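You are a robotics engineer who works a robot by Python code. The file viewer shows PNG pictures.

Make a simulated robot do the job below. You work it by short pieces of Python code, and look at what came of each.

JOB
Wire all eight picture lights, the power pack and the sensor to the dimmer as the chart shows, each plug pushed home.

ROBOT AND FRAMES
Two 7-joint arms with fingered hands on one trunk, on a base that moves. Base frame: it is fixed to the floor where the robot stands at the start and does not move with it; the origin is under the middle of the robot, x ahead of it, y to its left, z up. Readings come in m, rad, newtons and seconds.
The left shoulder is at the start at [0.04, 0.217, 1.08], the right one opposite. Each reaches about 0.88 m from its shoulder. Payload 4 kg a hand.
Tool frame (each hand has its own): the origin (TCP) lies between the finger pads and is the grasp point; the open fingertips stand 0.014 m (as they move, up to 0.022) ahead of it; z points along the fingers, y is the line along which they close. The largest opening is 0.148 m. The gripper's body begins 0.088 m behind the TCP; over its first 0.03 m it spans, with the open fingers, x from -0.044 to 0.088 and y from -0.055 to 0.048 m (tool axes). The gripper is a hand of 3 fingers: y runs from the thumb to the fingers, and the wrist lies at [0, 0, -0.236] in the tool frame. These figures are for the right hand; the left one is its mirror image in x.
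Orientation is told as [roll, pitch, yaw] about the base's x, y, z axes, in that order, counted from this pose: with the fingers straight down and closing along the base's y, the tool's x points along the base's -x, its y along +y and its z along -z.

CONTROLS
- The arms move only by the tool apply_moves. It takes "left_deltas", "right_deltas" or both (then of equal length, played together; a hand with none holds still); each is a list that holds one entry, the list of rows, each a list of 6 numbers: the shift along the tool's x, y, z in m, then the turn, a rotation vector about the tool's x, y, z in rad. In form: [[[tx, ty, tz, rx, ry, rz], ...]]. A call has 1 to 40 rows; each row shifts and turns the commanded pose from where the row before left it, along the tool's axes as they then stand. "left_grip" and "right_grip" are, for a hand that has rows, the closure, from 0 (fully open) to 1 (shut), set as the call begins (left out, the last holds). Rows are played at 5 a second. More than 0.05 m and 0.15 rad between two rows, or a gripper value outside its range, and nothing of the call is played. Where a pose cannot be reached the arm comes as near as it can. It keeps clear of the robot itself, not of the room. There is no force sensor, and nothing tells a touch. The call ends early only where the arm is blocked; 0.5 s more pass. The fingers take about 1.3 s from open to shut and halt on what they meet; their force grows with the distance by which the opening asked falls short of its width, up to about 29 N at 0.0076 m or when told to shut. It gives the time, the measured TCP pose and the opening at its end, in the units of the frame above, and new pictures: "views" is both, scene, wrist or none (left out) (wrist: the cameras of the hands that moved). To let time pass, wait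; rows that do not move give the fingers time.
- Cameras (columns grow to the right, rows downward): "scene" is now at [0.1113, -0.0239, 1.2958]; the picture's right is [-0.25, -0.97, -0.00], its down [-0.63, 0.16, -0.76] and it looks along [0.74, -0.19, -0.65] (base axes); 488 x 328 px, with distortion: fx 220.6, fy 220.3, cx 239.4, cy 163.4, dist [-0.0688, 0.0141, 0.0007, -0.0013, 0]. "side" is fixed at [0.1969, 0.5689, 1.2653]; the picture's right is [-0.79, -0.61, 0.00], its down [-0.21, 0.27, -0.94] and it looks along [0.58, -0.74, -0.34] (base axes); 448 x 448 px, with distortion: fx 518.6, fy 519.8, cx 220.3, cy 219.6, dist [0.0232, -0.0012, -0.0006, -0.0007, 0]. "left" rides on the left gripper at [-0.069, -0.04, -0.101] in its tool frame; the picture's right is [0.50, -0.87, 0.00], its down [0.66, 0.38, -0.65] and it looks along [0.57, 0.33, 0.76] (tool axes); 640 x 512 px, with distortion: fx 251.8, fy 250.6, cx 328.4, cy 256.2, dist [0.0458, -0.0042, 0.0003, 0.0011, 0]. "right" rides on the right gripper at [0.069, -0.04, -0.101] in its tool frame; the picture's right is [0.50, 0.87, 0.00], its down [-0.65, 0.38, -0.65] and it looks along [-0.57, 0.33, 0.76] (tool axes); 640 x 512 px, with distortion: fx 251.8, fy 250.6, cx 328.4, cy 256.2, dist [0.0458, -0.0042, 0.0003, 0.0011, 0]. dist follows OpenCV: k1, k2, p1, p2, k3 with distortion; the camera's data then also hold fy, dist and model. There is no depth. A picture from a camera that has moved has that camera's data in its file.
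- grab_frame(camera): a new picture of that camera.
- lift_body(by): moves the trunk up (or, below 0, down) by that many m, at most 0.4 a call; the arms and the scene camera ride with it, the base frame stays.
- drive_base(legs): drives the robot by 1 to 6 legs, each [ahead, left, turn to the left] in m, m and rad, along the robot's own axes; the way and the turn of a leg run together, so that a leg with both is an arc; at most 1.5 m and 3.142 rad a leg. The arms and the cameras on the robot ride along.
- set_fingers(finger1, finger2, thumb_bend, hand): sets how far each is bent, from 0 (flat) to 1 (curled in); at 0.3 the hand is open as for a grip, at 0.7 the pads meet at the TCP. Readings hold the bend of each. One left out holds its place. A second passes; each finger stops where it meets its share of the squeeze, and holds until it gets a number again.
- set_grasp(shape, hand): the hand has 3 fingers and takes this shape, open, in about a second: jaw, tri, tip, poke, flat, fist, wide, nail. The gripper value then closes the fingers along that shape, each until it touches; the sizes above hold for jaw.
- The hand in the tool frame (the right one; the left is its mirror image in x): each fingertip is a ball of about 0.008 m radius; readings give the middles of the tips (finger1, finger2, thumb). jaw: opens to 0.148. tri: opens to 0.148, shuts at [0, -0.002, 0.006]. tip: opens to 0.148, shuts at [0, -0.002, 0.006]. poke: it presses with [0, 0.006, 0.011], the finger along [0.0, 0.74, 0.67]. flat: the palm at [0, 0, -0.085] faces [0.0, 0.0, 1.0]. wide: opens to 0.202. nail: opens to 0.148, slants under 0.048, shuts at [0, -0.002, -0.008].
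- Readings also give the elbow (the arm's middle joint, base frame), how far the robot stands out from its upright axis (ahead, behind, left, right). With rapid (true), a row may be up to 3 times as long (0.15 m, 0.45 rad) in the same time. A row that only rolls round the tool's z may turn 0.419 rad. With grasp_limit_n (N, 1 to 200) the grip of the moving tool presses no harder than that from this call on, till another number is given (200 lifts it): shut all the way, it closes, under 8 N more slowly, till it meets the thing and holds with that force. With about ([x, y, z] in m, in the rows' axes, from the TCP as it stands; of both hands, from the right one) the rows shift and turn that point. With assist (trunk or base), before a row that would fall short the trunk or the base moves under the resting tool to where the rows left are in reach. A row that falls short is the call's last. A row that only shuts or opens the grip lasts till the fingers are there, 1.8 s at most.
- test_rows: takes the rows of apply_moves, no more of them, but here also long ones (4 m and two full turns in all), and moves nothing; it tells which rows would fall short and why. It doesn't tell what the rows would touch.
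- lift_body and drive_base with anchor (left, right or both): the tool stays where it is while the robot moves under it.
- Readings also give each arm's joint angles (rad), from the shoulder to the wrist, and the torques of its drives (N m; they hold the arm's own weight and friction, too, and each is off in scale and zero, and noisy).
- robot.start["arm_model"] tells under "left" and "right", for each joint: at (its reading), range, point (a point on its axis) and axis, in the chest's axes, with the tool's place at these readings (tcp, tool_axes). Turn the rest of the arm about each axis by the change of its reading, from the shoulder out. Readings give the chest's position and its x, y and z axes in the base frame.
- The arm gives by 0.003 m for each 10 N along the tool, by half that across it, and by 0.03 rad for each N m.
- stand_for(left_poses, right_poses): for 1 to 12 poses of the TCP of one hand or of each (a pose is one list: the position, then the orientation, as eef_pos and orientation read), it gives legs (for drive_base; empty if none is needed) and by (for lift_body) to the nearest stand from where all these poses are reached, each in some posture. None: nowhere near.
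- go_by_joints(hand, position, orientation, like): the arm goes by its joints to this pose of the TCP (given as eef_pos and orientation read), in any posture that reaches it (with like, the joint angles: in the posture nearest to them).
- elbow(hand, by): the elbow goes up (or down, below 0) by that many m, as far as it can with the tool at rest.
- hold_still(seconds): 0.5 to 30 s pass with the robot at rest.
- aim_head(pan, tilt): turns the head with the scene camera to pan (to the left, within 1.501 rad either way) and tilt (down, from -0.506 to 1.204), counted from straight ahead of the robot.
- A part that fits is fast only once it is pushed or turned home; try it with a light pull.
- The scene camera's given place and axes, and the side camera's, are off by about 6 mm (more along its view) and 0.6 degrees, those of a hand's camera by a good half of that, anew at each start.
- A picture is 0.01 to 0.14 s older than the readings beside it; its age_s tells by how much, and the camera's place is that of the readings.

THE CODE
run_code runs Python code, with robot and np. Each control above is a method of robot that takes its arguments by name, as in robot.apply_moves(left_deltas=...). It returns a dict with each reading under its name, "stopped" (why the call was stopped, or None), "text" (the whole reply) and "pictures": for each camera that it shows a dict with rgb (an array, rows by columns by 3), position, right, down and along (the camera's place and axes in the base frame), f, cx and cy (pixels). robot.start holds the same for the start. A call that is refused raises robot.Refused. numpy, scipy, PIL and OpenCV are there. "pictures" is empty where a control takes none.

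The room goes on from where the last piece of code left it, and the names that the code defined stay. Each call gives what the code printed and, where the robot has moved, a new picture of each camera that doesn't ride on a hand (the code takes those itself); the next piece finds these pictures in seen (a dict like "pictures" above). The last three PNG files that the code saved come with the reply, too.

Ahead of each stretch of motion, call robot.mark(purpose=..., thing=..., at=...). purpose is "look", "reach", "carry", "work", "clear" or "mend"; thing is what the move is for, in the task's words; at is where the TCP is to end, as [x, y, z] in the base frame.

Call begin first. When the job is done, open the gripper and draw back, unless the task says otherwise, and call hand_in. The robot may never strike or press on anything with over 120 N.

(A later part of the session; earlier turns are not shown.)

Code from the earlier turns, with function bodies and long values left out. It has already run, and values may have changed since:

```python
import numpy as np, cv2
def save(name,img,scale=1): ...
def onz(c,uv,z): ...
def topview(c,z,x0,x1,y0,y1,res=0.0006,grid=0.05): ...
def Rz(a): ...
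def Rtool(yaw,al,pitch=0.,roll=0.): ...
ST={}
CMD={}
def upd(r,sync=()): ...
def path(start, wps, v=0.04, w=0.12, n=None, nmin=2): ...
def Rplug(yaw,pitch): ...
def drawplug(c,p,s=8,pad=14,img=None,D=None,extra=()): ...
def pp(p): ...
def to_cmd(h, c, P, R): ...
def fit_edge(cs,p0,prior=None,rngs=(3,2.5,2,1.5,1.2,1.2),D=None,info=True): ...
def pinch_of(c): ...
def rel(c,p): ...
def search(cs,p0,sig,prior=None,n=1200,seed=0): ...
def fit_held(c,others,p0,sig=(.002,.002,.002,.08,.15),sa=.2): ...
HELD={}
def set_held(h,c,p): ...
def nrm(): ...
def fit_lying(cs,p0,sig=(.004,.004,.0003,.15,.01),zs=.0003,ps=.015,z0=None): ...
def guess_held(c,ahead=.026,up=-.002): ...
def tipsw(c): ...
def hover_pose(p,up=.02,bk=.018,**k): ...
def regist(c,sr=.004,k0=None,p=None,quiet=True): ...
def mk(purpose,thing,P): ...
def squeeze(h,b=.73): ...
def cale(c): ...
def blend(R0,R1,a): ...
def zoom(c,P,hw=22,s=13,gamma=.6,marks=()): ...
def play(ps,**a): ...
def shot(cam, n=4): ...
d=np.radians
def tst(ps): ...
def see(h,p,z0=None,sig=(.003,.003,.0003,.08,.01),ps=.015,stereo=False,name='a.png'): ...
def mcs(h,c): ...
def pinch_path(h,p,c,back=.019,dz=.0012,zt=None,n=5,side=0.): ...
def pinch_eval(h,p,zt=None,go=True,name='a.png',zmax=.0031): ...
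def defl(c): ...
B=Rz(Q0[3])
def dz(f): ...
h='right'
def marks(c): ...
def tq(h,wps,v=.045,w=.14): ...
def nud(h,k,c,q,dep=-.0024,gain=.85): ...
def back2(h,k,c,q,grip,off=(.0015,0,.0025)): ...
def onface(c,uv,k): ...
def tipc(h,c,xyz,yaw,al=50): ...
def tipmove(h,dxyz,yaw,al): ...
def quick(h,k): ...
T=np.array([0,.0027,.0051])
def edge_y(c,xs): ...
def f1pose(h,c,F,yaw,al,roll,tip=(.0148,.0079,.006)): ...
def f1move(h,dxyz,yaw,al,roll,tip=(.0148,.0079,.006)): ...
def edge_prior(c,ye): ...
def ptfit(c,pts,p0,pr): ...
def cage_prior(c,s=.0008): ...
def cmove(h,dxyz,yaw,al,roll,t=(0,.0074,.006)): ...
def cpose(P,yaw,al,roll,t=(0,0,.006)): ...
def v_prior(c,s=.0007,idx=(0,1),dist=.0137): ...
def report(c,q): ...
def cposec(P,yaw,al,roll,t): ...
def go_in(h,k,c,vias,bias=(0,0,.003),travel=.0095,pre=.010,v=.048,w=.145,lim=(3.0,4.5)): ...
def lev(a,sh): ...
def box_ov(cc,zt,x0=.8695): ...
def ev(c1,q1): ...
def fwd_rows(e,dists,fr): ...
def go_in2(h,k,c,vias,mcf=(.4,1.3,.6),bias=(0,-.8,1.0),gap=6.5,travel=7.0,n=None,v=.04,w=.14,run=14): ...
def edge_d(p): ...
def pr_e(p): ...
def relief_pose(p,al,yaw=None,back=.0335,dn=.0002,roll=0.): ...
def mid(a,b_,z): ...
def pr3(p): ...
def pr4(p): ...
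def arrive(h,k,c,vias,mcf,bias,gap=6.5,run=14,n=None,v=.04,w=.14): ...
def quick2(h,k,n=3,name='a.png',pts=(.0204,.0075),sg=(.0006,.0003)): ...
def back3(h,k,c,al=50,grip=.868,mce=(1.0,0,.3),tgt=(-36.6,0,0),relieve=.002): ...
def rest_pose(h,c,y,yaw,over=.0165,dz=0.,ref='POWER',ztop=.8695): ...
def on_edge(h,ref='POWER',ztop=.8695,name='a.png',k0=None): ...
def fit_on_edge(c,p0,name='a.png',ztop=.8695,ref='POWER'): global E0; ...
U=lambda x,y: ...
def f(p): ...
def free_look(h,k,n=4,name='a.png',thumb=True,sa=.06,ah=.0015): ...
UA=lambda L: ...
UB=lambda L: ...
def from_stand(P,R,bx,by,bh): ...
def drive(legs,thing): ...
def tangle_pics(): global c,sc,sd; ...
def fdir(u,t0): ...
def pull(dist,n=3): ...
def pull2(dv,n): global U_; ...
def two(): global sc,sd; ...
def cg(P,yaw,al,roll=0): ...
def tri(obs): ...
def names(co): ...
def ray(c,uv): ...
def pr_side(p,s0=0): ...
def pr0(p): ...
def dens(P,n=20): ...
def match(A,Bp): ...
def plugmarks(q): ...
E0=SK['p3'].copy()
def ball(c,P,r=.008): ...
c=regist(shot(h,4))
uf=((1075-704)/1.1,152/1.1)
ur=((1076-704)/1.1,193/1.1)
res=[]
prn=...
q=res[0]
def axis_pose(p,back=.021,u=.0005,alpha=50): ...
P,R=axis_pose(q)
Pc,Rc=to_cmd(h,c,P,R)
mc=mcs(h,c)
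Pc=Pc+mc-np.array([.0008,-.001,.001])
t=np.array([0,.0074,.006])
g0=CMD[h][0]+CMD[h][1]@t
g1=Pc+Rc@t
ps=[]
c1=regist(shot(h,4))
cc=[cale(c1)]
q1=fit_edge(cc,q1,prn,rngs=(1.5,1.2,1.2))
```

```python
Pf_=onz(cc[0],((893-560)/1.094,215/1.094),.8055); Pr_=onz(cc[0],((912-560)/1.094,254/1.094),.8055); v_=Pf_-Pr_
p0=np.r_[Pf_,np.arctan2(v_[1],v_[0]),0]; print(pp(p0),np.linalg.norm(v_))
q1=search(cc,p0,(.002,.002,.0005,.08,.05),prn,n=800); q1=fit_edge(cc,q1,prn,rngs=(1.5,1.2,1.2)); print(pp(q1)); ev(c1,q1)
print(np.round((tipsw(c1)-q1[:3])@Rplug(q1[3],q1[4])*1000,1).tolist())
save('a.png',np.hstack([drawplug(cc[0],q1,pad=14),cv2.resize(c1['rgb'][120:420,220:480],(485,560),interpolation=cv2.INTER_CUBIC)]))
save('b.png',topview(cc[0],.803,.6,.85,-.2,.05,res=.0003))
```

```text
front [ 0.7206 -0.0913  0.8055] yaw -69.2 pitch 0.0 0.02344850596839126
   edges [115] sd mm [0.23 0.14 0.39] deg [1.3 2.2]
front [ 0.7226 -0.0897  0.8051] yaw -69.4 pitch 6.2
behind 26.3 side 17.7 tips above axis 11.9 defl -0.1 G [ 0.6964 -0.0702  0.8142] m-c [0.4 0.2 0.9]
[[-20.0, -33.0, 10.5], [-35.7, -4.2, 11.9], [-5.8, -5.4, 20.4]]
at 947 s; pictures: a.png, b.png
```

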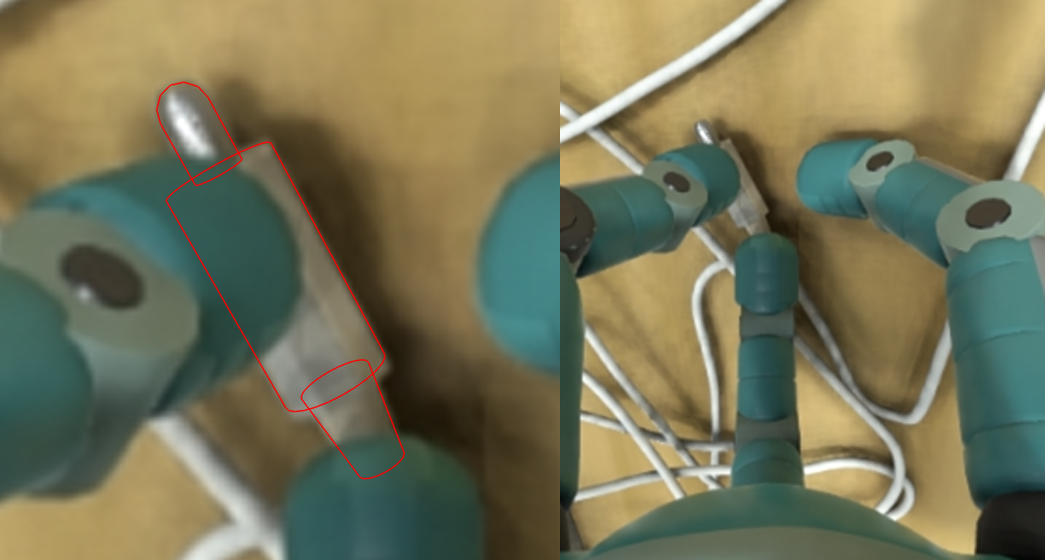

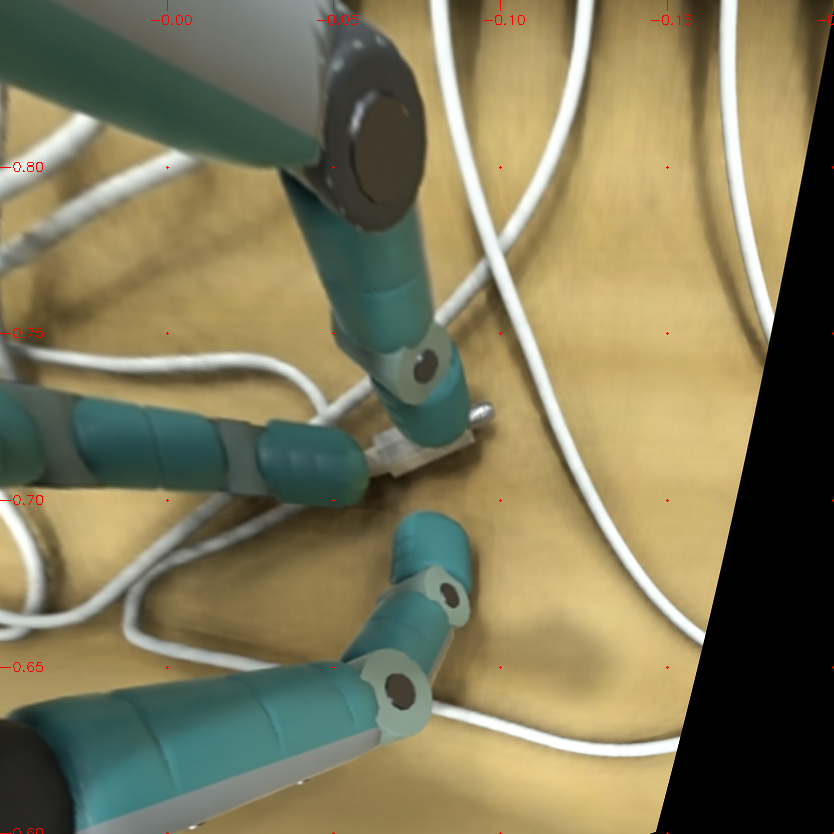

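```python
for n in ['tipc','tipmove','groove_pose','gw']:
    dz(n); print()
sc=shot('scene',4)
print(CMD[h][0],np.round(tipsw(c1),3))
```

```text
tipc (h, c, xyz, yaw, al=50) Rtool d yaw CALL d al CALL CALL =>R; to_cmd h, c np array|self xyz CALL R T @ - R CALL RETURN_VALUE

tipmove (h, dxyz, yaw, al) CMD h BINARY_SUBSCR UNPACK_SEQUENCE =>Pc, Rc; Rtool d yaw CALL d al CALL CALL =>R, Pc; Rc T @ + np array|self dxyz CALL + R T @ - R BUILD_TUPLE RETURN_VALUE

groove_pose (h, p, c, back=0.014, press=0.002) Rtool p 3 BINARY_SUBSCR AL CALL =>R, p; None 3 BINARY_SLICE back Rz p 3 BINARY_SUBSCR CALL None None BUILD_SLICE 0 BUILD_TUPLE BINARY_SUBSCR * - 0 0 0.0102 press - BUILD_LIST + =>G; to_cmd h, c G, R BUILD_LIST (0, 0.005, 0.006) LIST_EXTEND @ - R CALL RETURN_VALUE

gw (h, xy, yaw, dz=0.0) CMD h BINARY_SUBSCR UNPACK_SEQUENCE =>Pc, Rc; Pc, Rc BUILD_LIST (0, 0.005, 0.006) LIST_EXTEND @ + =>g; Rtool d yaw CALL AL CALL =>R; np r_ xy, g 2 BINARY_SUBSCR dz + BUILD_TUPLE BINARY_SUBSCR R BUILD_LIST (0, 0.005, 0.006) LIST_EXTEND @ - R BUILD_TUPLE RETURN_VALUE

[ 0.6994 -0.0729  0.8218] [[ 0.684 -0.082  0.813]
 [ 0.706 -0.057  0.813]
 [ 0.715 -0.084  0.825]]
at 947 s; pictures: none, as the robot has not moved
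```

```python
print(T)
for uv in [(865,412),(910,420),(925,385),(945,335),(830,345)]:
    p=((uv[0]-560)/485*260+220,uv[1]/560*300+120)
    print(uv,np.round(onz(cc[0],p,.8015),4),np.round(onz(cc[0],p,.807),4))
save('a.png',cv2.resize(c1['rgb'][230:400,300:480],(1080,1020),interpolation=cv2.INTER_CUBIC))
```

```text
[0.     0.0027 0.0051]
(865, 412) [0.6765 0.0134 0.8015] [0.6755 0.0078 0.807 ]
(910, 420) [0.6603 0.0128 0.8015] [0.6599 0.0073 0.807 ]
(925, 385) [ 0.6558 -0.0047  0.8015] [ 0.6556 -0.0095  0.807 ]
(945, 335) [ 0.6506 -0.0267  0.8015] [ 0.6506 -0.0306  0.807 ]
(830, 345) [ 0.6887 -0.0158  0.8015] [ 0.6872 -0.0201  0.807 ]
at 947 s; pictures: a.png
```

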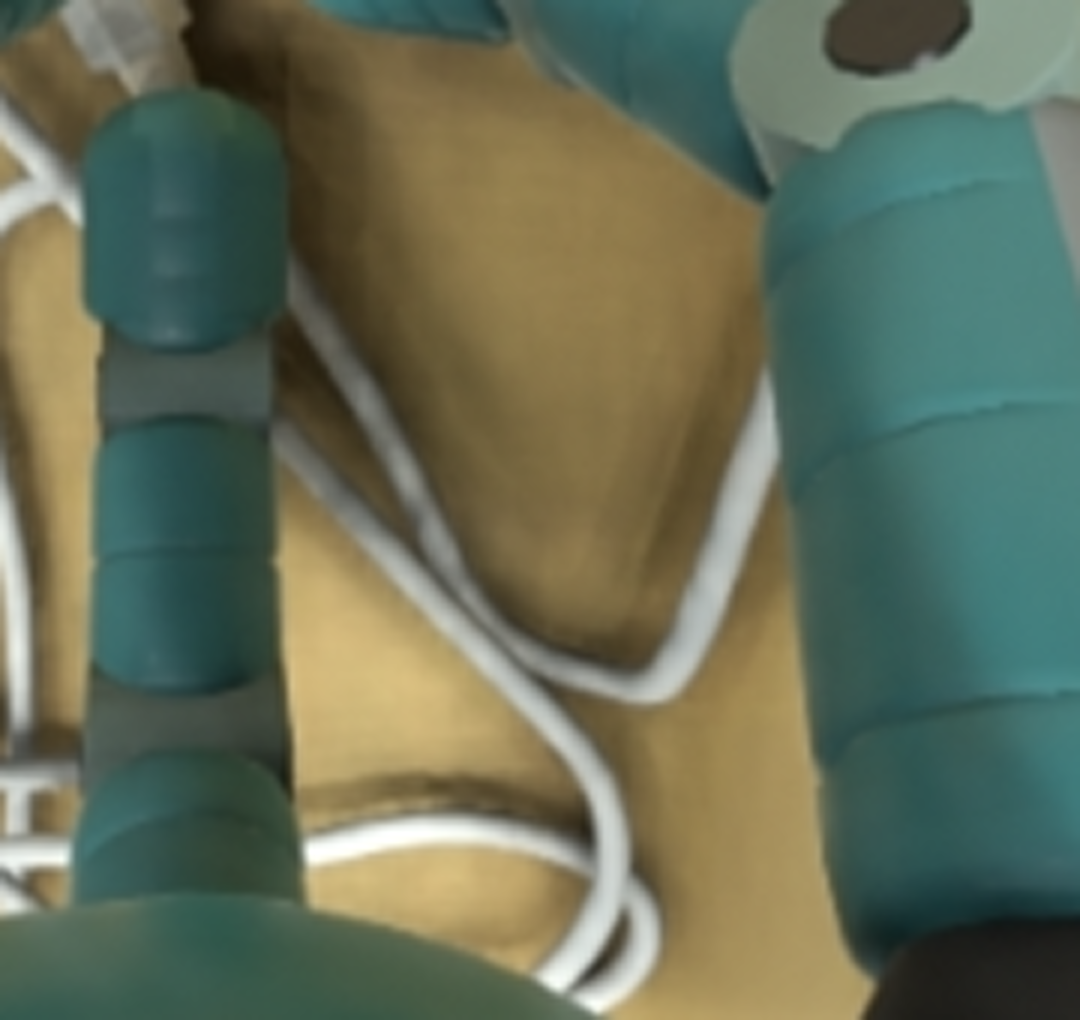

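```python
Pc,Rc=CMD[h]
A=tipc(h,c1,(.667,-.012,.8075),-13,35)
wps=[(Pc+[-.004,.002,.018],Rc),tipc(h,c1,(.675,-.025,.838),-20,33),tipc(h,c1,(.667,-.012,.822),-13,35),A]
ps=path(CMD[h],wps,v=.02)
print(len(ps),tst({h:ps}))
mk('mend','green light cable: draw its fold back',A[0])
play({h:ps[:2]}); play({h:ps[2:]},right_grip=.97)
c=regist(shot(h,3)); print(np.round(tipsw(c),4)); save('a.png',c['rgb'],1.4)
```

```text
8 rows: every row is in reach
right fingertips at the last pose, as now bent (base frame): [[0.659, -0.028, 0.804], [0.666, 0.003, 0.804], [0.684, -0.017, 0.82]]
8 True
  right t=948.3 m-c [ 1.4 -1.4  0.7] q [ 1.16 -0.08 -1.24  1.28  1.53 -2.4  -0.47]
  right t=950.1 m-c [ 0.5 -1.2  3.4] q [ 1.08 -0.09 -1.4   1.48  1.22 -2.2  -0.76]
   right  dropped [] e [0. 0. 0. 0. 0. 0.]
[[ 0.6631 -0.0194  0.8084]
 [ 0.6664 -0.0035  0.8084]
 [ 0.6758 -0.0143  0.8153]]
at 950 s; pictures: scene, side, a.png
```

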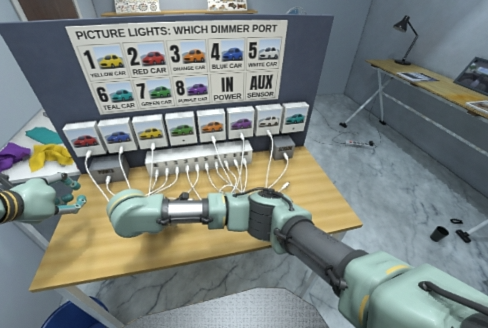

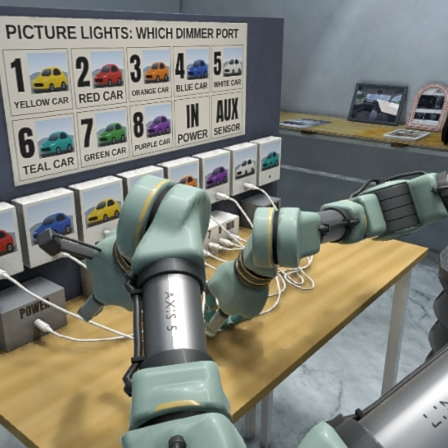

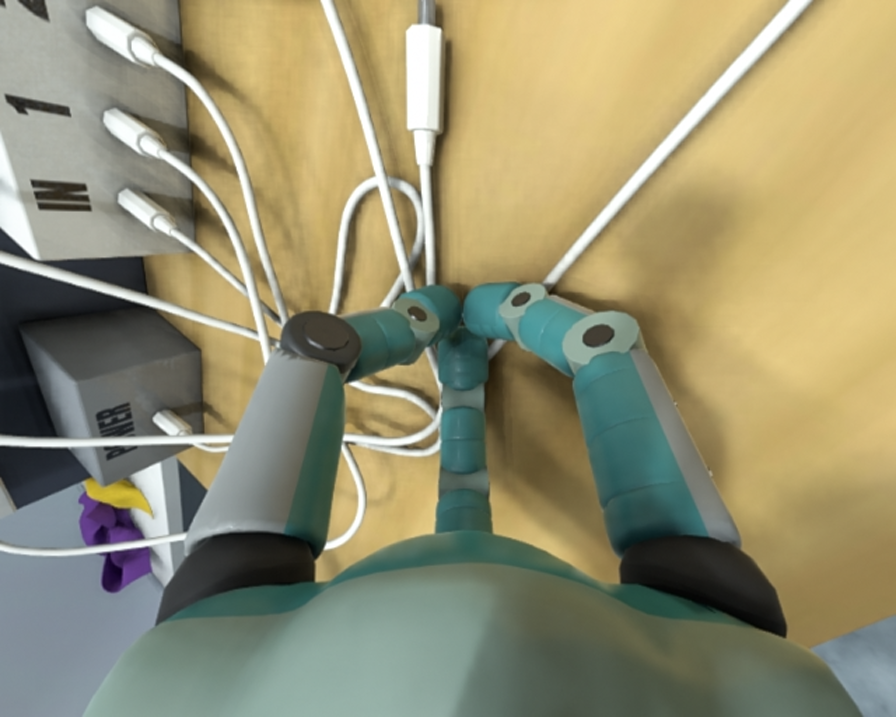

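```python
wps=[tipmove(h,(-.003,0,-.0016),-13,35),tipmove(h,(-.05,-.018,-.0018),-10,35),tipmove(h,(-.098,-.05,-.0018),-6,35)]
ps=path(CMD[h],wps,v=.02)
print(len(ps),tst({h:ps}))
mk('mend','green light cable: draw its fold back',ps[-1][0])
play({h:ps})
c=regist(shot(h,3)); print(np.round(tipsw(c),4)); save('a.png',c['rgb'],1.4)
```

```text
8 rows: every row is in reach
right fingertips at the last pose, as now bent (base frame): [[0.567, -0.072, 0.805], [0.569, -0.056, 0.805], [0.58, -0.065, 0.813]]
8 True
  right t=952.3 m-c [ 3.6 -0.6  6.2] q [ 1.04  0.1  -1.51  1.99  1.46 -2.53 -0.4 ]
   right  dropped [] e [0. 0. 0. 0. 0. 0.]
[[ 0.5688 -0.07    0.8083]
 [ 0.571  -0.0535  0.8081]
 [ 0.5814 -0.0635  0.8156]]
at 952 s; pictures: scene, side, a.png
```

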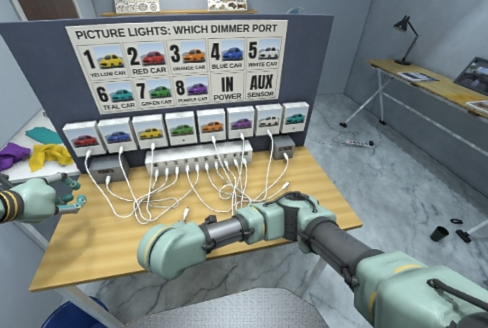

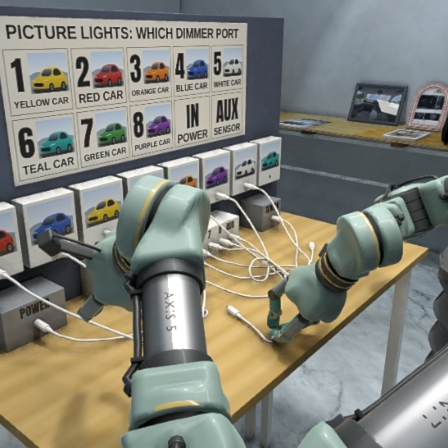

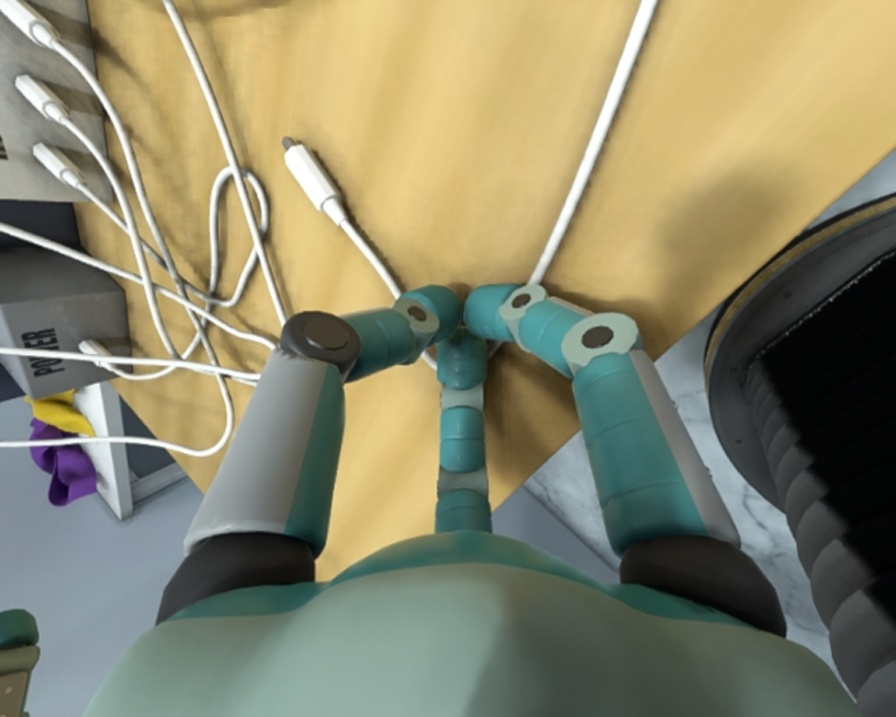

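```python
cc=[cale(c)]
Pf_=onz(cc[0],(293/1.4,150/1.4),.8055); Pr_=onz(cc[0],(330/1.4,200/1.4),.8055); v_=Pf_-Pr_
pE=np.r_[Pf_,np.arctan2(v_[1],v_[0]),0]
pE,_=fit_lying([c],pE)
Pc,Rc=CMD[h]
H=hover_pose(pE,al=d(44),up=.02)
wps=[(Pc+[.004,0,.022],Rc),(H[0]+[-.03,.004,.008],blend(Rc,H[1],.8)),H]
ps=path(CMD[h],wps,v=.03)
print(len(ps),tst({h:ps}))
mk('reach','green light plug',H[0])
play({h:ps[:2]}); play({h:ps[2:]},right_grip=.868)
c,q=see(h,pE,ps=.1)
```

```text
edges [150] sd mm [0.37 0.14 0.28] deg [0.4 0.5]
front [ 0.6815 -0.075   0.8056] yaw -19.1 pitch -0.4
6 rows: every row is in reach
right fingertips at the last pose, as now bent (base frame): [[0.646, -0.073, 0.829], [0.652, -0.056, 0.829], [0.658, -0.068, 0.839]]
6 True
  right t=953.3 m-c [ 0.1 -1.8  0.6] q [ 1.19  0.08 -1.6   2.    1.56 -2.48 -0.27]
  right t=954.7 m-c [ 1.1 -2.5  0.8] q [ 1.23  0.01 -1.65  1.71  1.42 -2.39 -0.3 ]
   right  dropped [] e [0. 0. 0. 0. 0. 0.]
   edges [118] sd mm [0.31 0.13 0.39] deg [0.8 1.4]
front [ 0.6748 -0.0741  0.8059] yaw -24.7 pitch 1.4
at 955 s; pictures: scene, side, a.png
```

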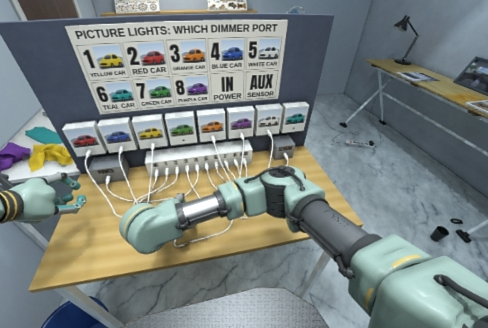

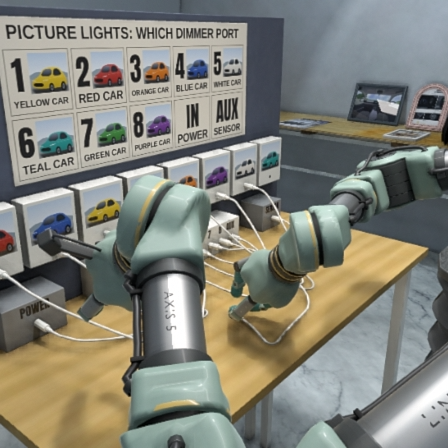

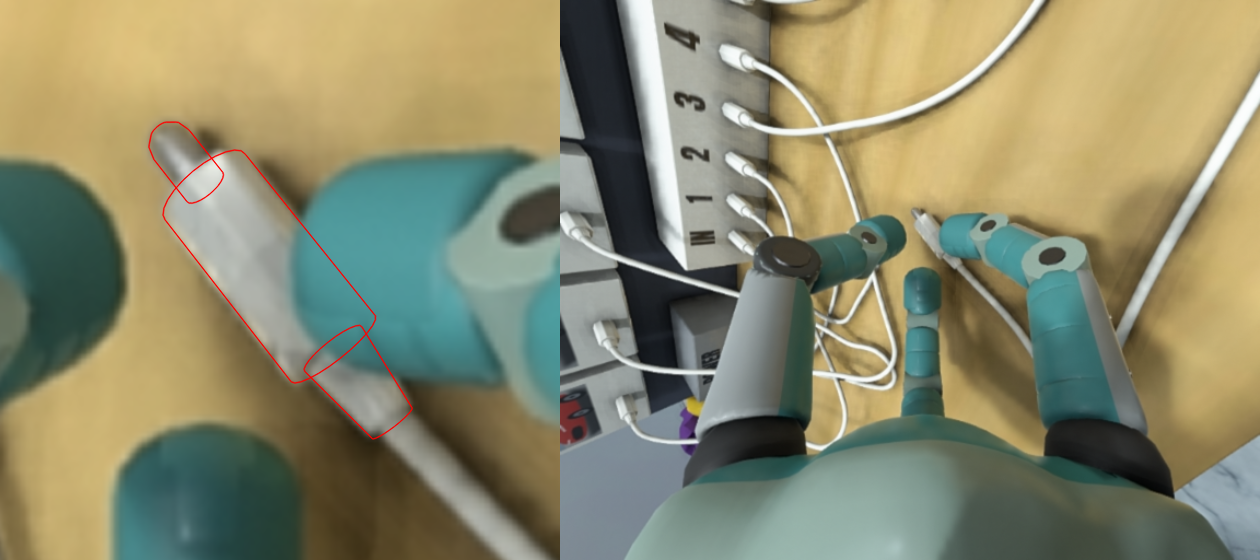

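```python
q[3]=d(-23.7); q[4]=0
AL=d(45)
ps=pinch_path(h,q,c,back=.0208,dz=-.0006)
AL=d(50)
mk('reach','green light plug',ps[-1][0])
play({h:ps},right_grip=.876,grasp_limit_n=200)
c1,q1=pinch_eval(h,q,go=False)
ev(c1,q1)
```

```text
settled m-c [ 0.8 -1.9  0.8]
  right t=956.2 m-c [1.1 0.1 2.2] q [ 1.2  -0.04 -1.67  1.59  1.38 -2.38 -0.26]
   right  dropped [] e [0. 0. 0. 0. 0. 0.]
   edges [110] sd mm [0.29 0.11 0.31] deg [0.5 0.7]
front [ 0.6757 -0.0745  0.8053] yaw -24.7 pitch 0.1
  settled m-c [ 0.9 -0.1  2. ]
  right before squeeze: behind 21.7 side -1.2 tips above axis 1.3 defl 0.9 yaw err 0.9
  NOT squeezed
behind 21.7 side -1.2 tips above axis 1.4 defl 0.9 G [ 0.6565 -0.0644  0.8066] m-c [ 0.9 -0.1  2. ]
at 957 s; pictures: scene, side, a.png
```

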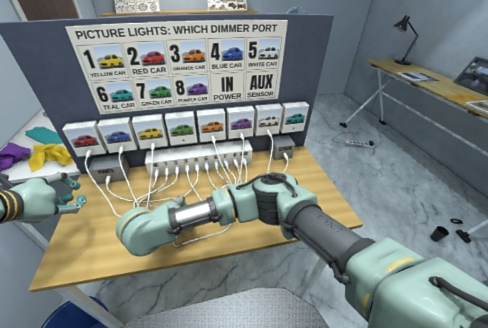

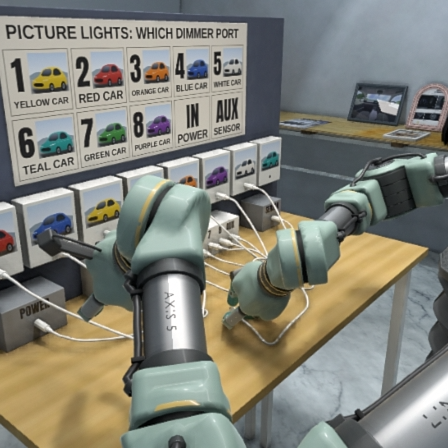

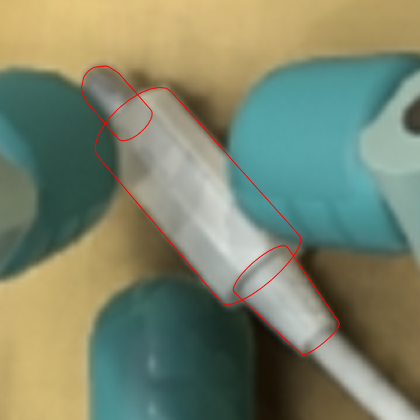

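```python
Pc,Rc=CMD[h]
E=Pc+Rz(q1[3])@[.002,-.0007,-.0008]
play({h:[((Pc+E)/2+[0,0,.001],Rc),(E,Rc)]})
c1,q1=pinch_eval(h,q1,go=False); ev(c1,q1)
G,_=pinch_of(c1); a_=(q1[:3]-G)@Rplug(q1[3],0)[:,0]
if .0185<a_<.0222:
    r=upd(robot.set_fingers(finger1=.73,finger2=.73,thumb_bend=.672,hand=h))
    print(np.round(1000*np.array(ST['right_fingertips']),1))
    c=regist(shot(h,4))
    q,cs=fit_held(c,[],guess_held(c,a_,-.002),sig=(.0015,.0015,.0015,.04,.04),sa=.04)
    set_held(h,c,q); HELD0=HELD[h]
    save('a.png',drawplug(cs[0],q,pad=14)); print(defl(c),np.round(mcs(h,c)*1000,1))
```

```text
right t=957.5 m-c [-0.7  0.3  5.2] q [ 1.2  -0.03 -1.66  1.59  1.37 -2.37 -0.27]
   right  dropped [] e [0. 0. 0. 0. 0. 0.]
   edges [111] sd mm [0.29 0.11 0.31] deg [0.5 0.7]
front [ 0.6761 -0.0735  0.8053] yaw -25.0 pitch 0.0
  settled m-c [-0.1  1.   5.2]
  right before squeeze: behind 21.0 side 0.1 tips above axis 3.7 defl -0.5 yaw err 1.3
  NOT squeezed
behind 21.0 side 0.1 tips above axis 3.7 defl -0.5 G [ 0.657  -0.0647  0.809 ] m-c [-0.1  1.   5.2]
[[ 10.4   2.6   6. ]
 [-11.5   4.    7.1]
 [  0.2 -14.    5.6]]
   right  dropped [] e [0. 0. 0. 0. 0. 0.]
   edges [89] sd mm [0.42 0.15 0.49] deg [0.6 0.9]
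front [ 0.6797 -0.0765  0.8053] yaw -24.9 pitch -1.3 | ahead 21.2 side 0.5 up -2.6 | alpha 46.6 yaw-in-hand 1.1
4.2 [ 0.4 -0.8  2.1]
at 958 s; pictures: scene, side, a.png
```

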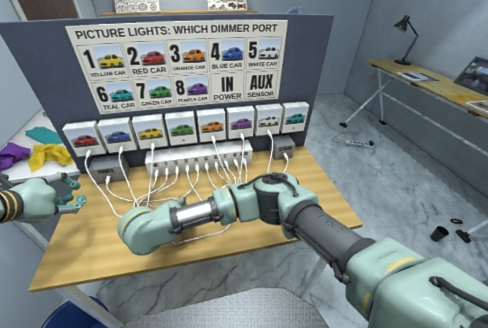

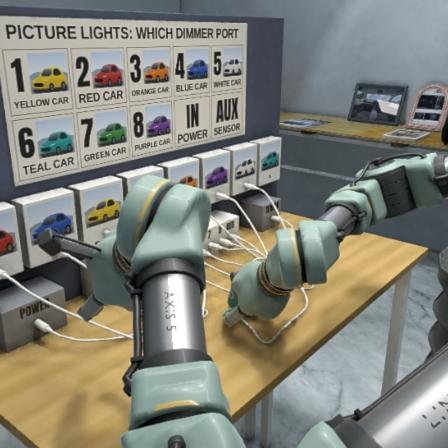

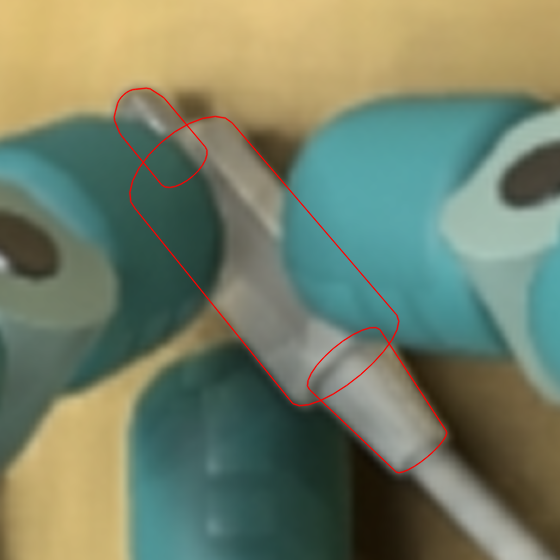

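```python
Pf,Rf=rest_pose(h,c,-.093,-2,over=.0145,dz=.0,ref='p3')
Pf=Pf-np.array([.001,-.001,.0005])
wps=[(CMD[h][0]+[0,0,.022],CMD[h][1]),(Pf+[-.10,.006,.006],blend(CMD[h][1],Rf,.7)),(Pf+[-.035,0,.012],Rf),(Pf+[-.014,0,.011],Rf)]
ps=path(CMD[h],wps,v=.036,n=7)+[(Pf+[-.002,0,.006],Rf),(Pf+[0,0,.0015],Rf),(Pf,Rf)]
print(len(ps),tst({h:ps}),[np.round((p-Pf)*1000).tolist() for p,_ in ps])
mk('carry','green light plug: rest it on the dimmer edge to regrip',Pf)
play({h:ps})
c,q=on_edge(h,ref='p3')
print(np.round(1000*np.array(ST['right_fingertips']),1),np.round((tipsw(c)-q[:3])@Rplug(q[3],q[4])*1000,1))
```

```text
10 rows: every row is in reach
right fingertips at the last pose, as now bent (base frame): [[0.855, -0.104, 0.88], [0.855, -0.081, 0.879], [0.867, -0.093, 0.893]]
10 True [[-194.0, 26.0, -53.0], [-183.0, 23.0, -29.0], [-146.0, 14.0, -7.0], [-104.0, 7.0, 5.0], [-67.0, 2.0, 10.0], [-31.0, 0.0, 12.0], [-14.0, 0.0, 11.0], [-2.0, 0.0, 6.0], [0.0, 0.0, 1.0], [0.0, 0.0, 0.0]]
  right t=960.6 m-c [ 2.  -1.5  3.4] q [ 1.36  0.08 -1.52  1.13  0.99 -1.39 -1.49]
   right green dropped [] e [ 1.  -0.1  0.3  0.   0.7  0.2]
   edges [80] sd mm [0.33 0.27 0.48] deg [0.6 1.1]
front [ 0.8774 -0.0921  0.8755] yaw -2.5 pitch 0.9 ahead 21.8 side 1.5 up -2.7 | alpha 45.7 yaw-in-hand 1.5
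 front over edge 14.8, axis above top 6.0 tips [[-7.1, -11.0, 9.2], [-6.8, 12.5, 7.6], [6.2, -0.7, 23.0]] m-c [3.1 1.  2.5] defl 2.2
[[ 10.4   5.2   5.4]
 [-13.1   6.    6.8]
 [  0.2 -14.    5.6]] [[-21.7 -10.2   3.5]
 [-21.9  13.3   2. ]
 [ -8.4   0.3  17.1]]
at 961 s; pictures: scene, side, a.png
```

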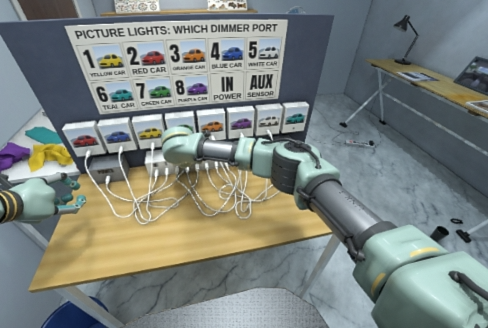

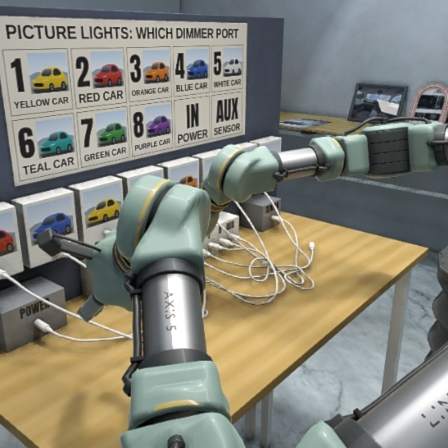

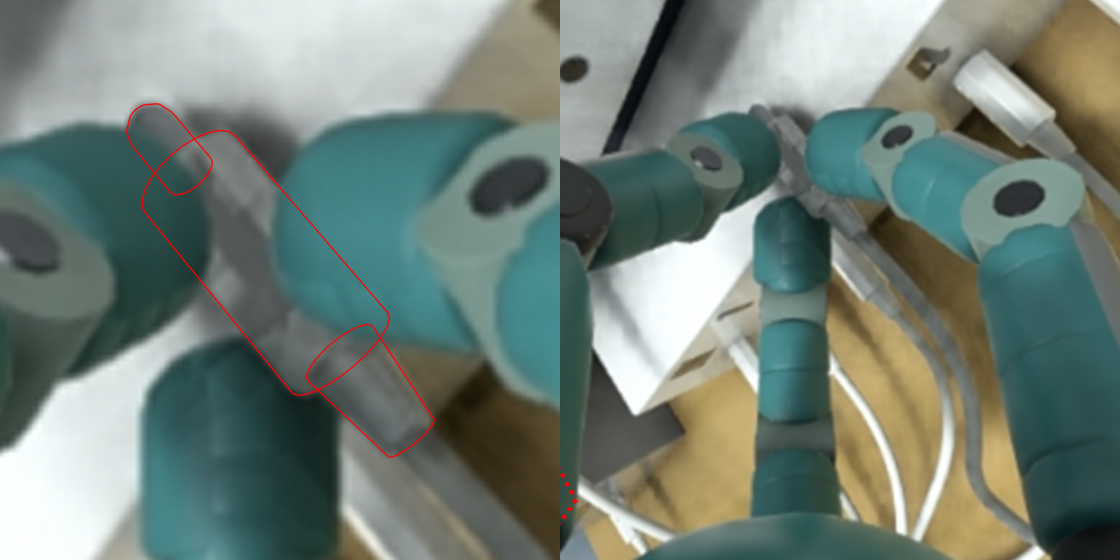

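```python
Pc,Rc=CMD[h]
mk('work','green light plug: regrip on its axis',Pc+[0,0,-.004])
r=upd(robot.set_fingers(thumb_bend=.687,hand=h))
play({h:[(Pc+[0,-.0003,-.002],Rc),(Pc+[0,-.0005,-.0038],Rc)]})
print(np.round(1000*np.array(ST['right_fingertips']),1))
squeeze(h,.669)
c=regist(shot(h,3)); cc=[cale(c)]
pr=lambda p: np.array([(abs(edge_d(p))-.0056)/.0004,(p[4]-.03)/.06,(p[3]-d(-2.5))/.1])
qq=search(cc,q,(.001,.001,.0005,.04,.03),pr,n=400); qq=fit_edge(cc,qq,pr,rngs=(1.5,1.2,1.2))
print(pp(qq),rel(c,qq),np.round((tipsw(c)-qq[:3])@Rplug(qq[3],qq[4])*1000,1).tolist(),np.round((tipsw(c)-E0)@B*1000,1).tolist(),np.round(mcs(h,c)*1000,1))
save('a.png',np.hstack([drawplug(cc[0],qq,pad=14),cv2.resize(zoom(c,qq[:3]-.014*nrm(),hw=40,s=7),(560,560))]))
```

```text
right t=962.3 m-c [ 1.  -1.2  5. ] q [ 1.35  0.08 -1.52  1.14  0.98 -1.38 -1.48]
[[ 10.8   4.5   6.2]
 [-12.9   4.6   6.2]
 [ -0.1 -12.2   5.7]]
   tips [[14.4, 6.6, 5.8], [-14.3, 7.1, 5.9], [0.3, -9.8, 3.3]]
   right green dropped [] e [-0.7  0.3 -0.2 -0.2 -0.5 -0.2]
   edges [94] sd mm [0.27 0.21 0.34] deg [0.7 1.1]
front [ 0.8763 -0.0935  0.8756] yaw -2.5 pitch 2.3 ahead 23.2 side -0.4 up 0.9 | alpha 44.5 yaw-in-hand 1.5 [[-22.7, -14.7, -0.7], [-23.7, 14.0, -1.0], [-13.1, -0.4, 12.6]] [[-9.1, -16.9, 4.5], [-9.6, 11.8, 4.1], [0.2, -2.7, 18.2]] [ 1.1 -1.2  1.4]
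at 964 s; pictures: scene, side, a.png
```

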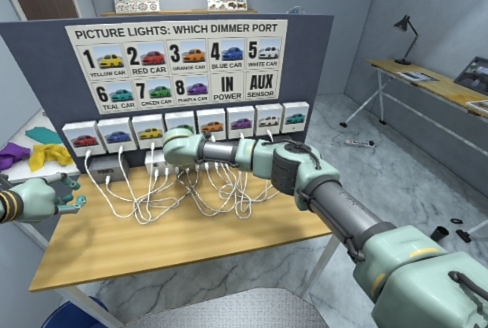

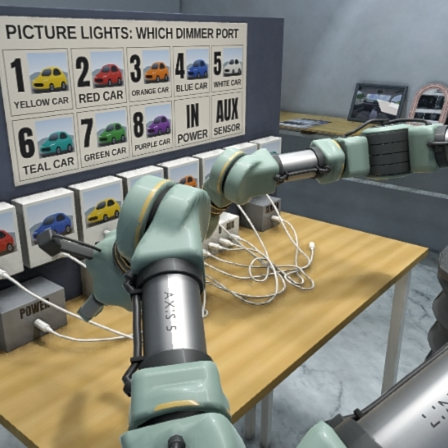

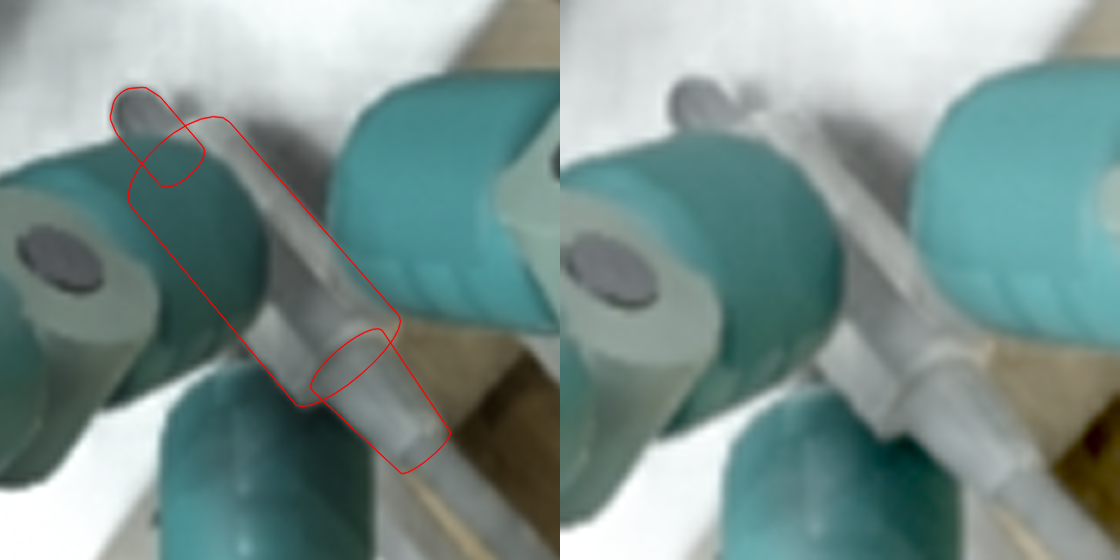

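```python
squeeze(h,.73)
r=upd(robot.set_fingers(thumb_bend=.672,hand=h))
print(np.round(1000*np.array(ST['right_fingertips']),1))
c=regist(shot(h,4))
q,cs=fit_held(c,[],qq+[.002,0,0,0,-.05],sig=(.0015,.0015,.0015,.04,.06),sa=.1)
print(np.round((tipsw(c)-q[:3])@Rplug(q[3],q[4])*1000,1).tolist(),np.round((tipsw(c)-E0)@B*1000,1).tolist(),np.round(mcs(h,c)*1000,1),edge_d(q))
save('a.png',np.hstack([drawplug(cs[0],q,pad=14),cv2.resize(zoom(c,q[:3]-.014*nrm(),hw=40,s=7),(560,560))]))
```

```text
tips [[6.8, 1.1, 3.9], [-11.9, 3.7, 6.2], [-0.7, -12.3, 0.4]]
[[  6.7   0.9   3.9]
 [-10.8   2.7   7.3]
 [  0.  -15.    6.8]]
   right green dropped [] e [-0.4 -0.3 -0.2  0.2 -0.4 -0. ]
   edges [35] sd mm [1.53 0.89 1.52] deg [2.3 4.1]
front [ 0.8793 -0.0944  0.8751] yaw -4.5 pitch 1.9 | ahead 23.6 side 1.4 up -3.0 | alpha 45.1 yaw-in-hand 3.5
[[-23.6, -7.4, 4.8], [-23.5, 10.2, 1.2], [-10.8, 0.1, 14.0]] [[-7.3, -9.5, 9.6], [-6.2, 8.0, 6.0], [5.6, -2.7, 19.3]] [ 0.2 -0.9  1.3] 0.0050300339371571485
at 966 s; pictures: scene, side, a.png
```

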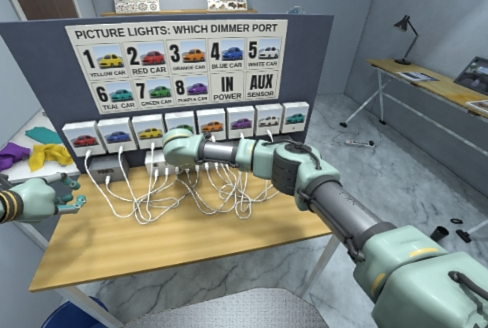

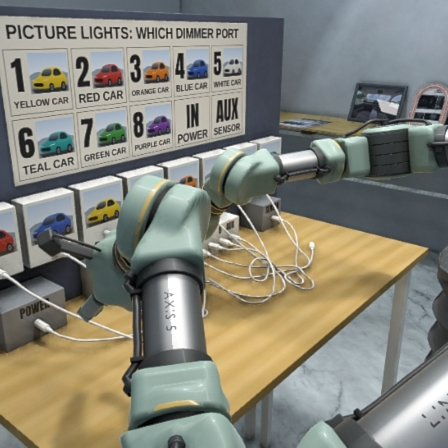

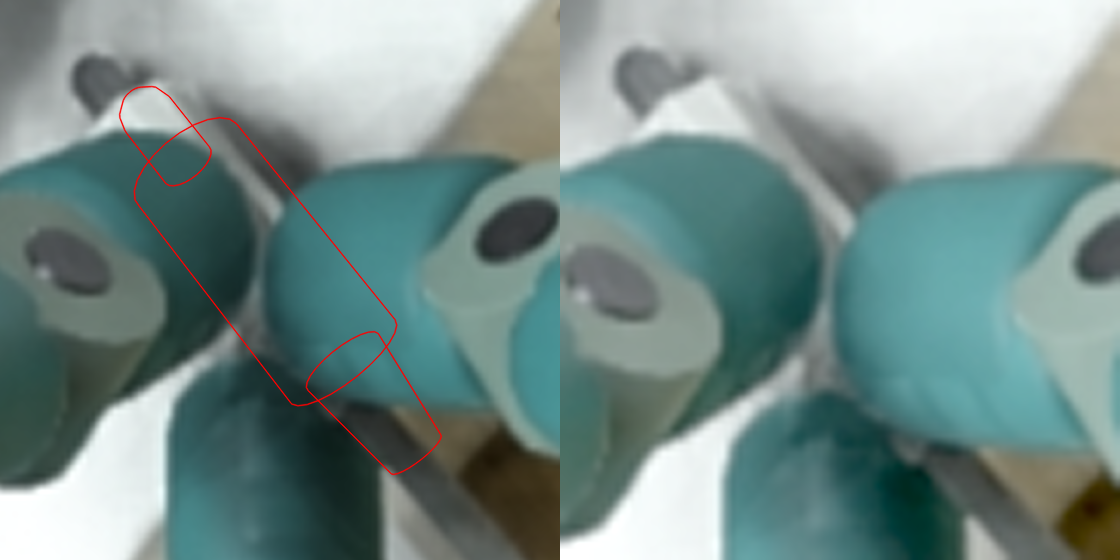

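```python
r=upd(robot.hold_still(seconds=.5))
c=regist(shot(h,8)); cc=[cale(c)]
pr=lambda p: np.array([(p[2]-.8695-.0057)/.0005,(p[4])/.03,(p[3]-d(-2.5))/.1])
qq=search(cc,np.array([.885,-.0935,.8752,d(-2.5),0]),(.002,.001,.0005,.04,.02),pr,n=800); qq=fit_edge(cc,qq,pr,rngs=(1.5,1.2,1.2))
print(pp(qq),'over',(qq[:3]-E0)@nrm(),rel(c,qq),np.round((tipsw(c)-qq[:3])@Rplug(qq[3],qq[4])*1000,1).tolist(),np.round((tipsw(c)-E0)@B*1000,1).tolist(),np.round(mcs(h,c)*1000,1))
save('a.png',np.hstack([drawplug(cc[0],qq,pad=14),cv2.resize(c['rgb'],(700,560))]))
```

```text
right green dropped [] e [-0.3 -0.4 -0.2  0.3 -0.3  0. ]
   edges [52] sd mm [0.44 0.31 0.49] deg [0.8 1.2]
front [ 0.8864 -0.0927  0.8752] yaw -2.1 pitch 0.5 over 0.02386217484831274 ahead 30.7 side 0.4 up -2.3 | alpha 46.5 yaw-in-hand 1.1 [[-31.2, -8.4, 4.1], [-30.3, 9.2, 0.5], [-19.2, -0.3, 12.3]] [[-7.5, -9.6, 9.5], [-6.3, 7.9, 5.9], [4.6, -1.7, 17.8]] [-0.  -0.8  1.3]
at 967 s; pictures: scene, side, a.png
```

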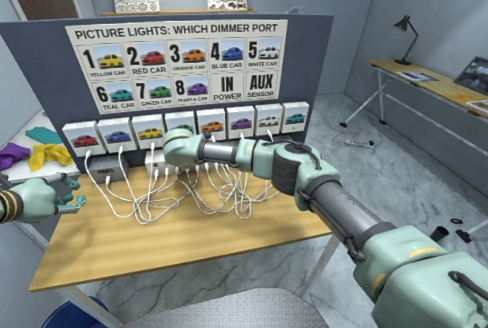

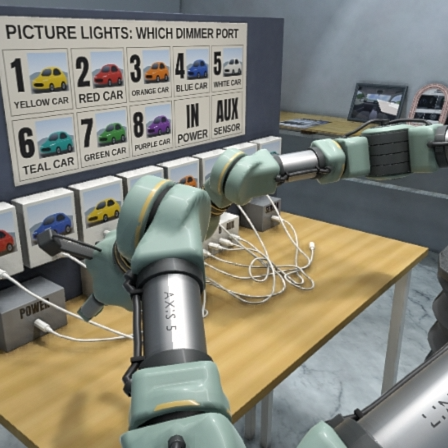

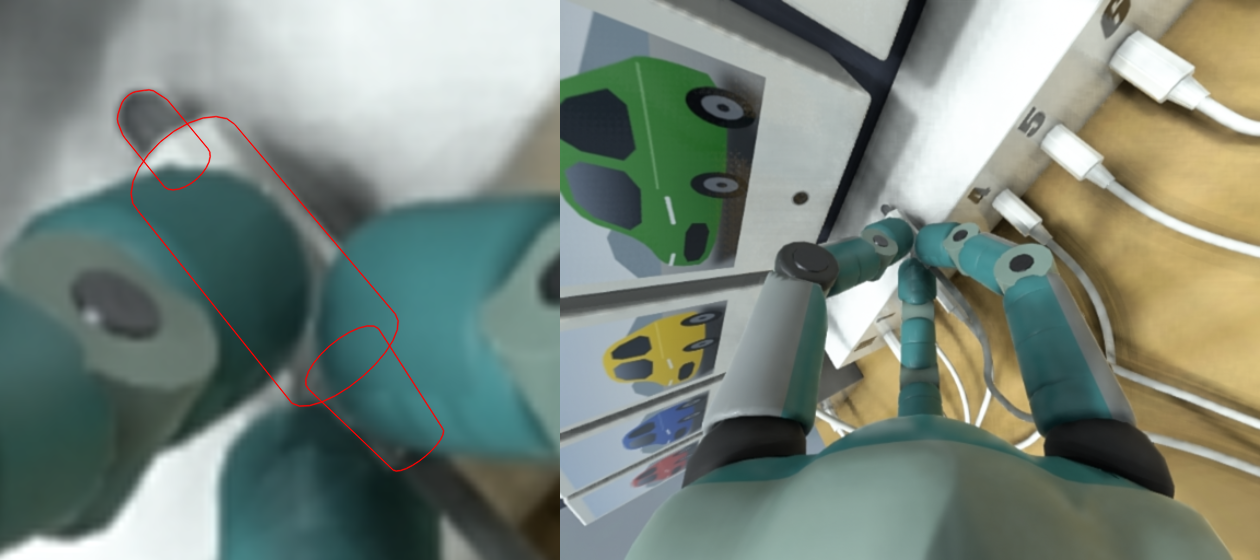

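```python
def edge_state(q0,name='a.png',n=4):
    c=regist(shot(h,n)); cc=[cale(c)]
    pr=lambda p: np.array([(p[2]-.8695-.0057)/.0007,(p[4])/.05,(p[3]-q0[3])/.08])
    qq=search(cc,q0,(.0015,.001,.0005,.03,.03),pr,n=400); qq=fit_edge(cc,qq,pr,rngs=(1.5,1.2,1.2))
    print(pp(qq),'over %.1f'%((qq[:3]-E0)@nrm()*1000),rel(c,qq),np.round((tipsw(c)-qq[:3])@Rplug(qq[3],qq[4])*1000,1).tolist(),'m-c',np.round(mcs(h,c)*1000,1))
    save(name,np.hstack([drawplug(cc[0],qq,pad=14),cv2.resize(zoom(c,qq[:3]-.017*nrm(),hw=40,s=7),(560,560))]))
    return c,qq
mk('mend','green light plug: regrip on its axis',CMD[h][0])
squeeze(h,.68)
c,qq=edge_state(qq)
```

```text
tips [[10.7, 4.5, 4.8], [-11.0, 5.9, 6.1], [0.4, -12.8, 7.1]]
   right green dropped [] e [-0.4  0.3 -0.1 -0.2 -0.3 -0.2]
   edges [66] sd mm [0.48 0.4  0.63] deg [1.1 1.5]
front [ 0.8832 -0.097   0.8751] yaw -5.0 pitch -0.7 over 20.7 ahead 29.3 side 1.9 up 2.2 | alpha 47.3 yaw-in-hand 4.0 [[-28.5, -8.9, -1.3], [-30.0, 12.7, -3.2], [-15.8, 2.3, 9.9]] m-c [ 1.4 -1.  -0.3]
at 968 s; pictures: scene, side, a.png
```

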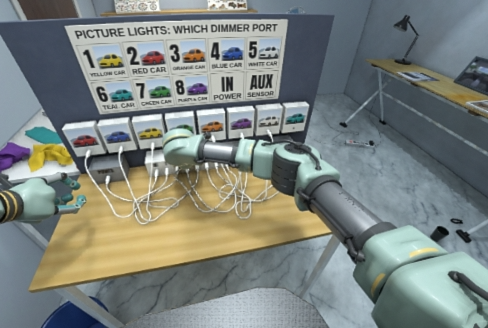

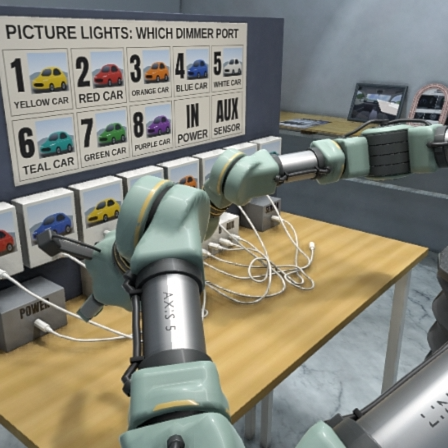

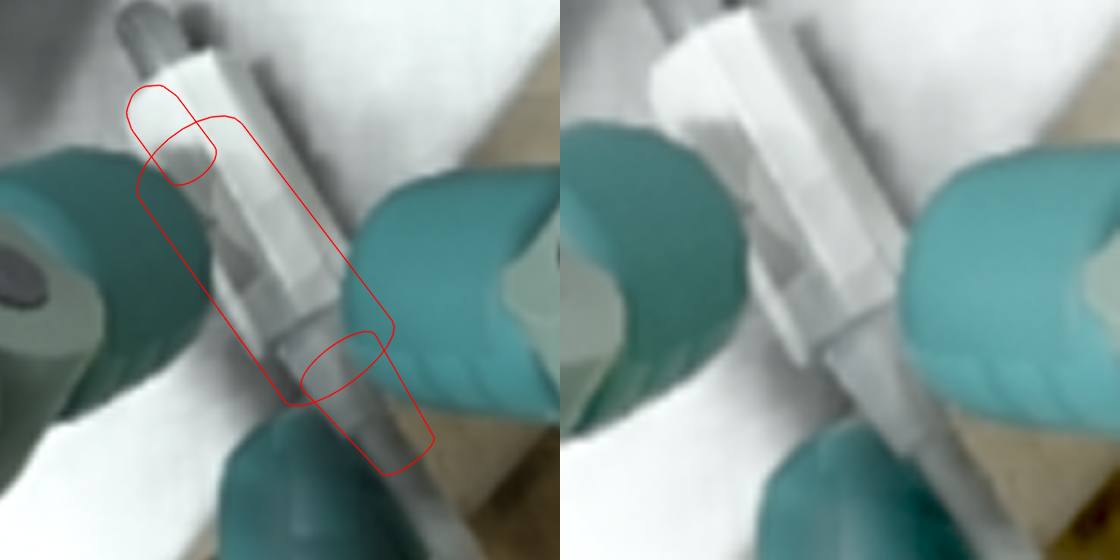

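```python
c,qq=edge_state(np.array([.888,-.101,.8752,d(-13),0]),n=6)
print(np.round((tipsw(c)-E0)@B*1000,1).tolist())
save('b.png',c['rgb'],1.5)
```

```text
right green dropped [] e [-0.4  0.3 -0.1 -0.2 -0.3 -0.2]
   edges [108] sd mm [0.48 0.3  0.56] deg [0.8 1.1]
front [ 0.887  -0.1024  0.8767] yaw -15.8 pitch 3.0 over 24.7 ahead 34.5 side 0.5 up 1.7 | alpha 43.6 yaw-in-hand 14.8 [[-31.6, -10.0, -0.9], [-37.3, 11.0, -2.5], [-20.6, 3.4, 9.5]] m-c [ 1.4 -1.  -0.3]
[[-8.3, -13.0, 4.7], [-8.5, 8.7, 2.8], [5.1, -2.6, 15.7]]
at 968 s; pictures: a.png, b.png
```

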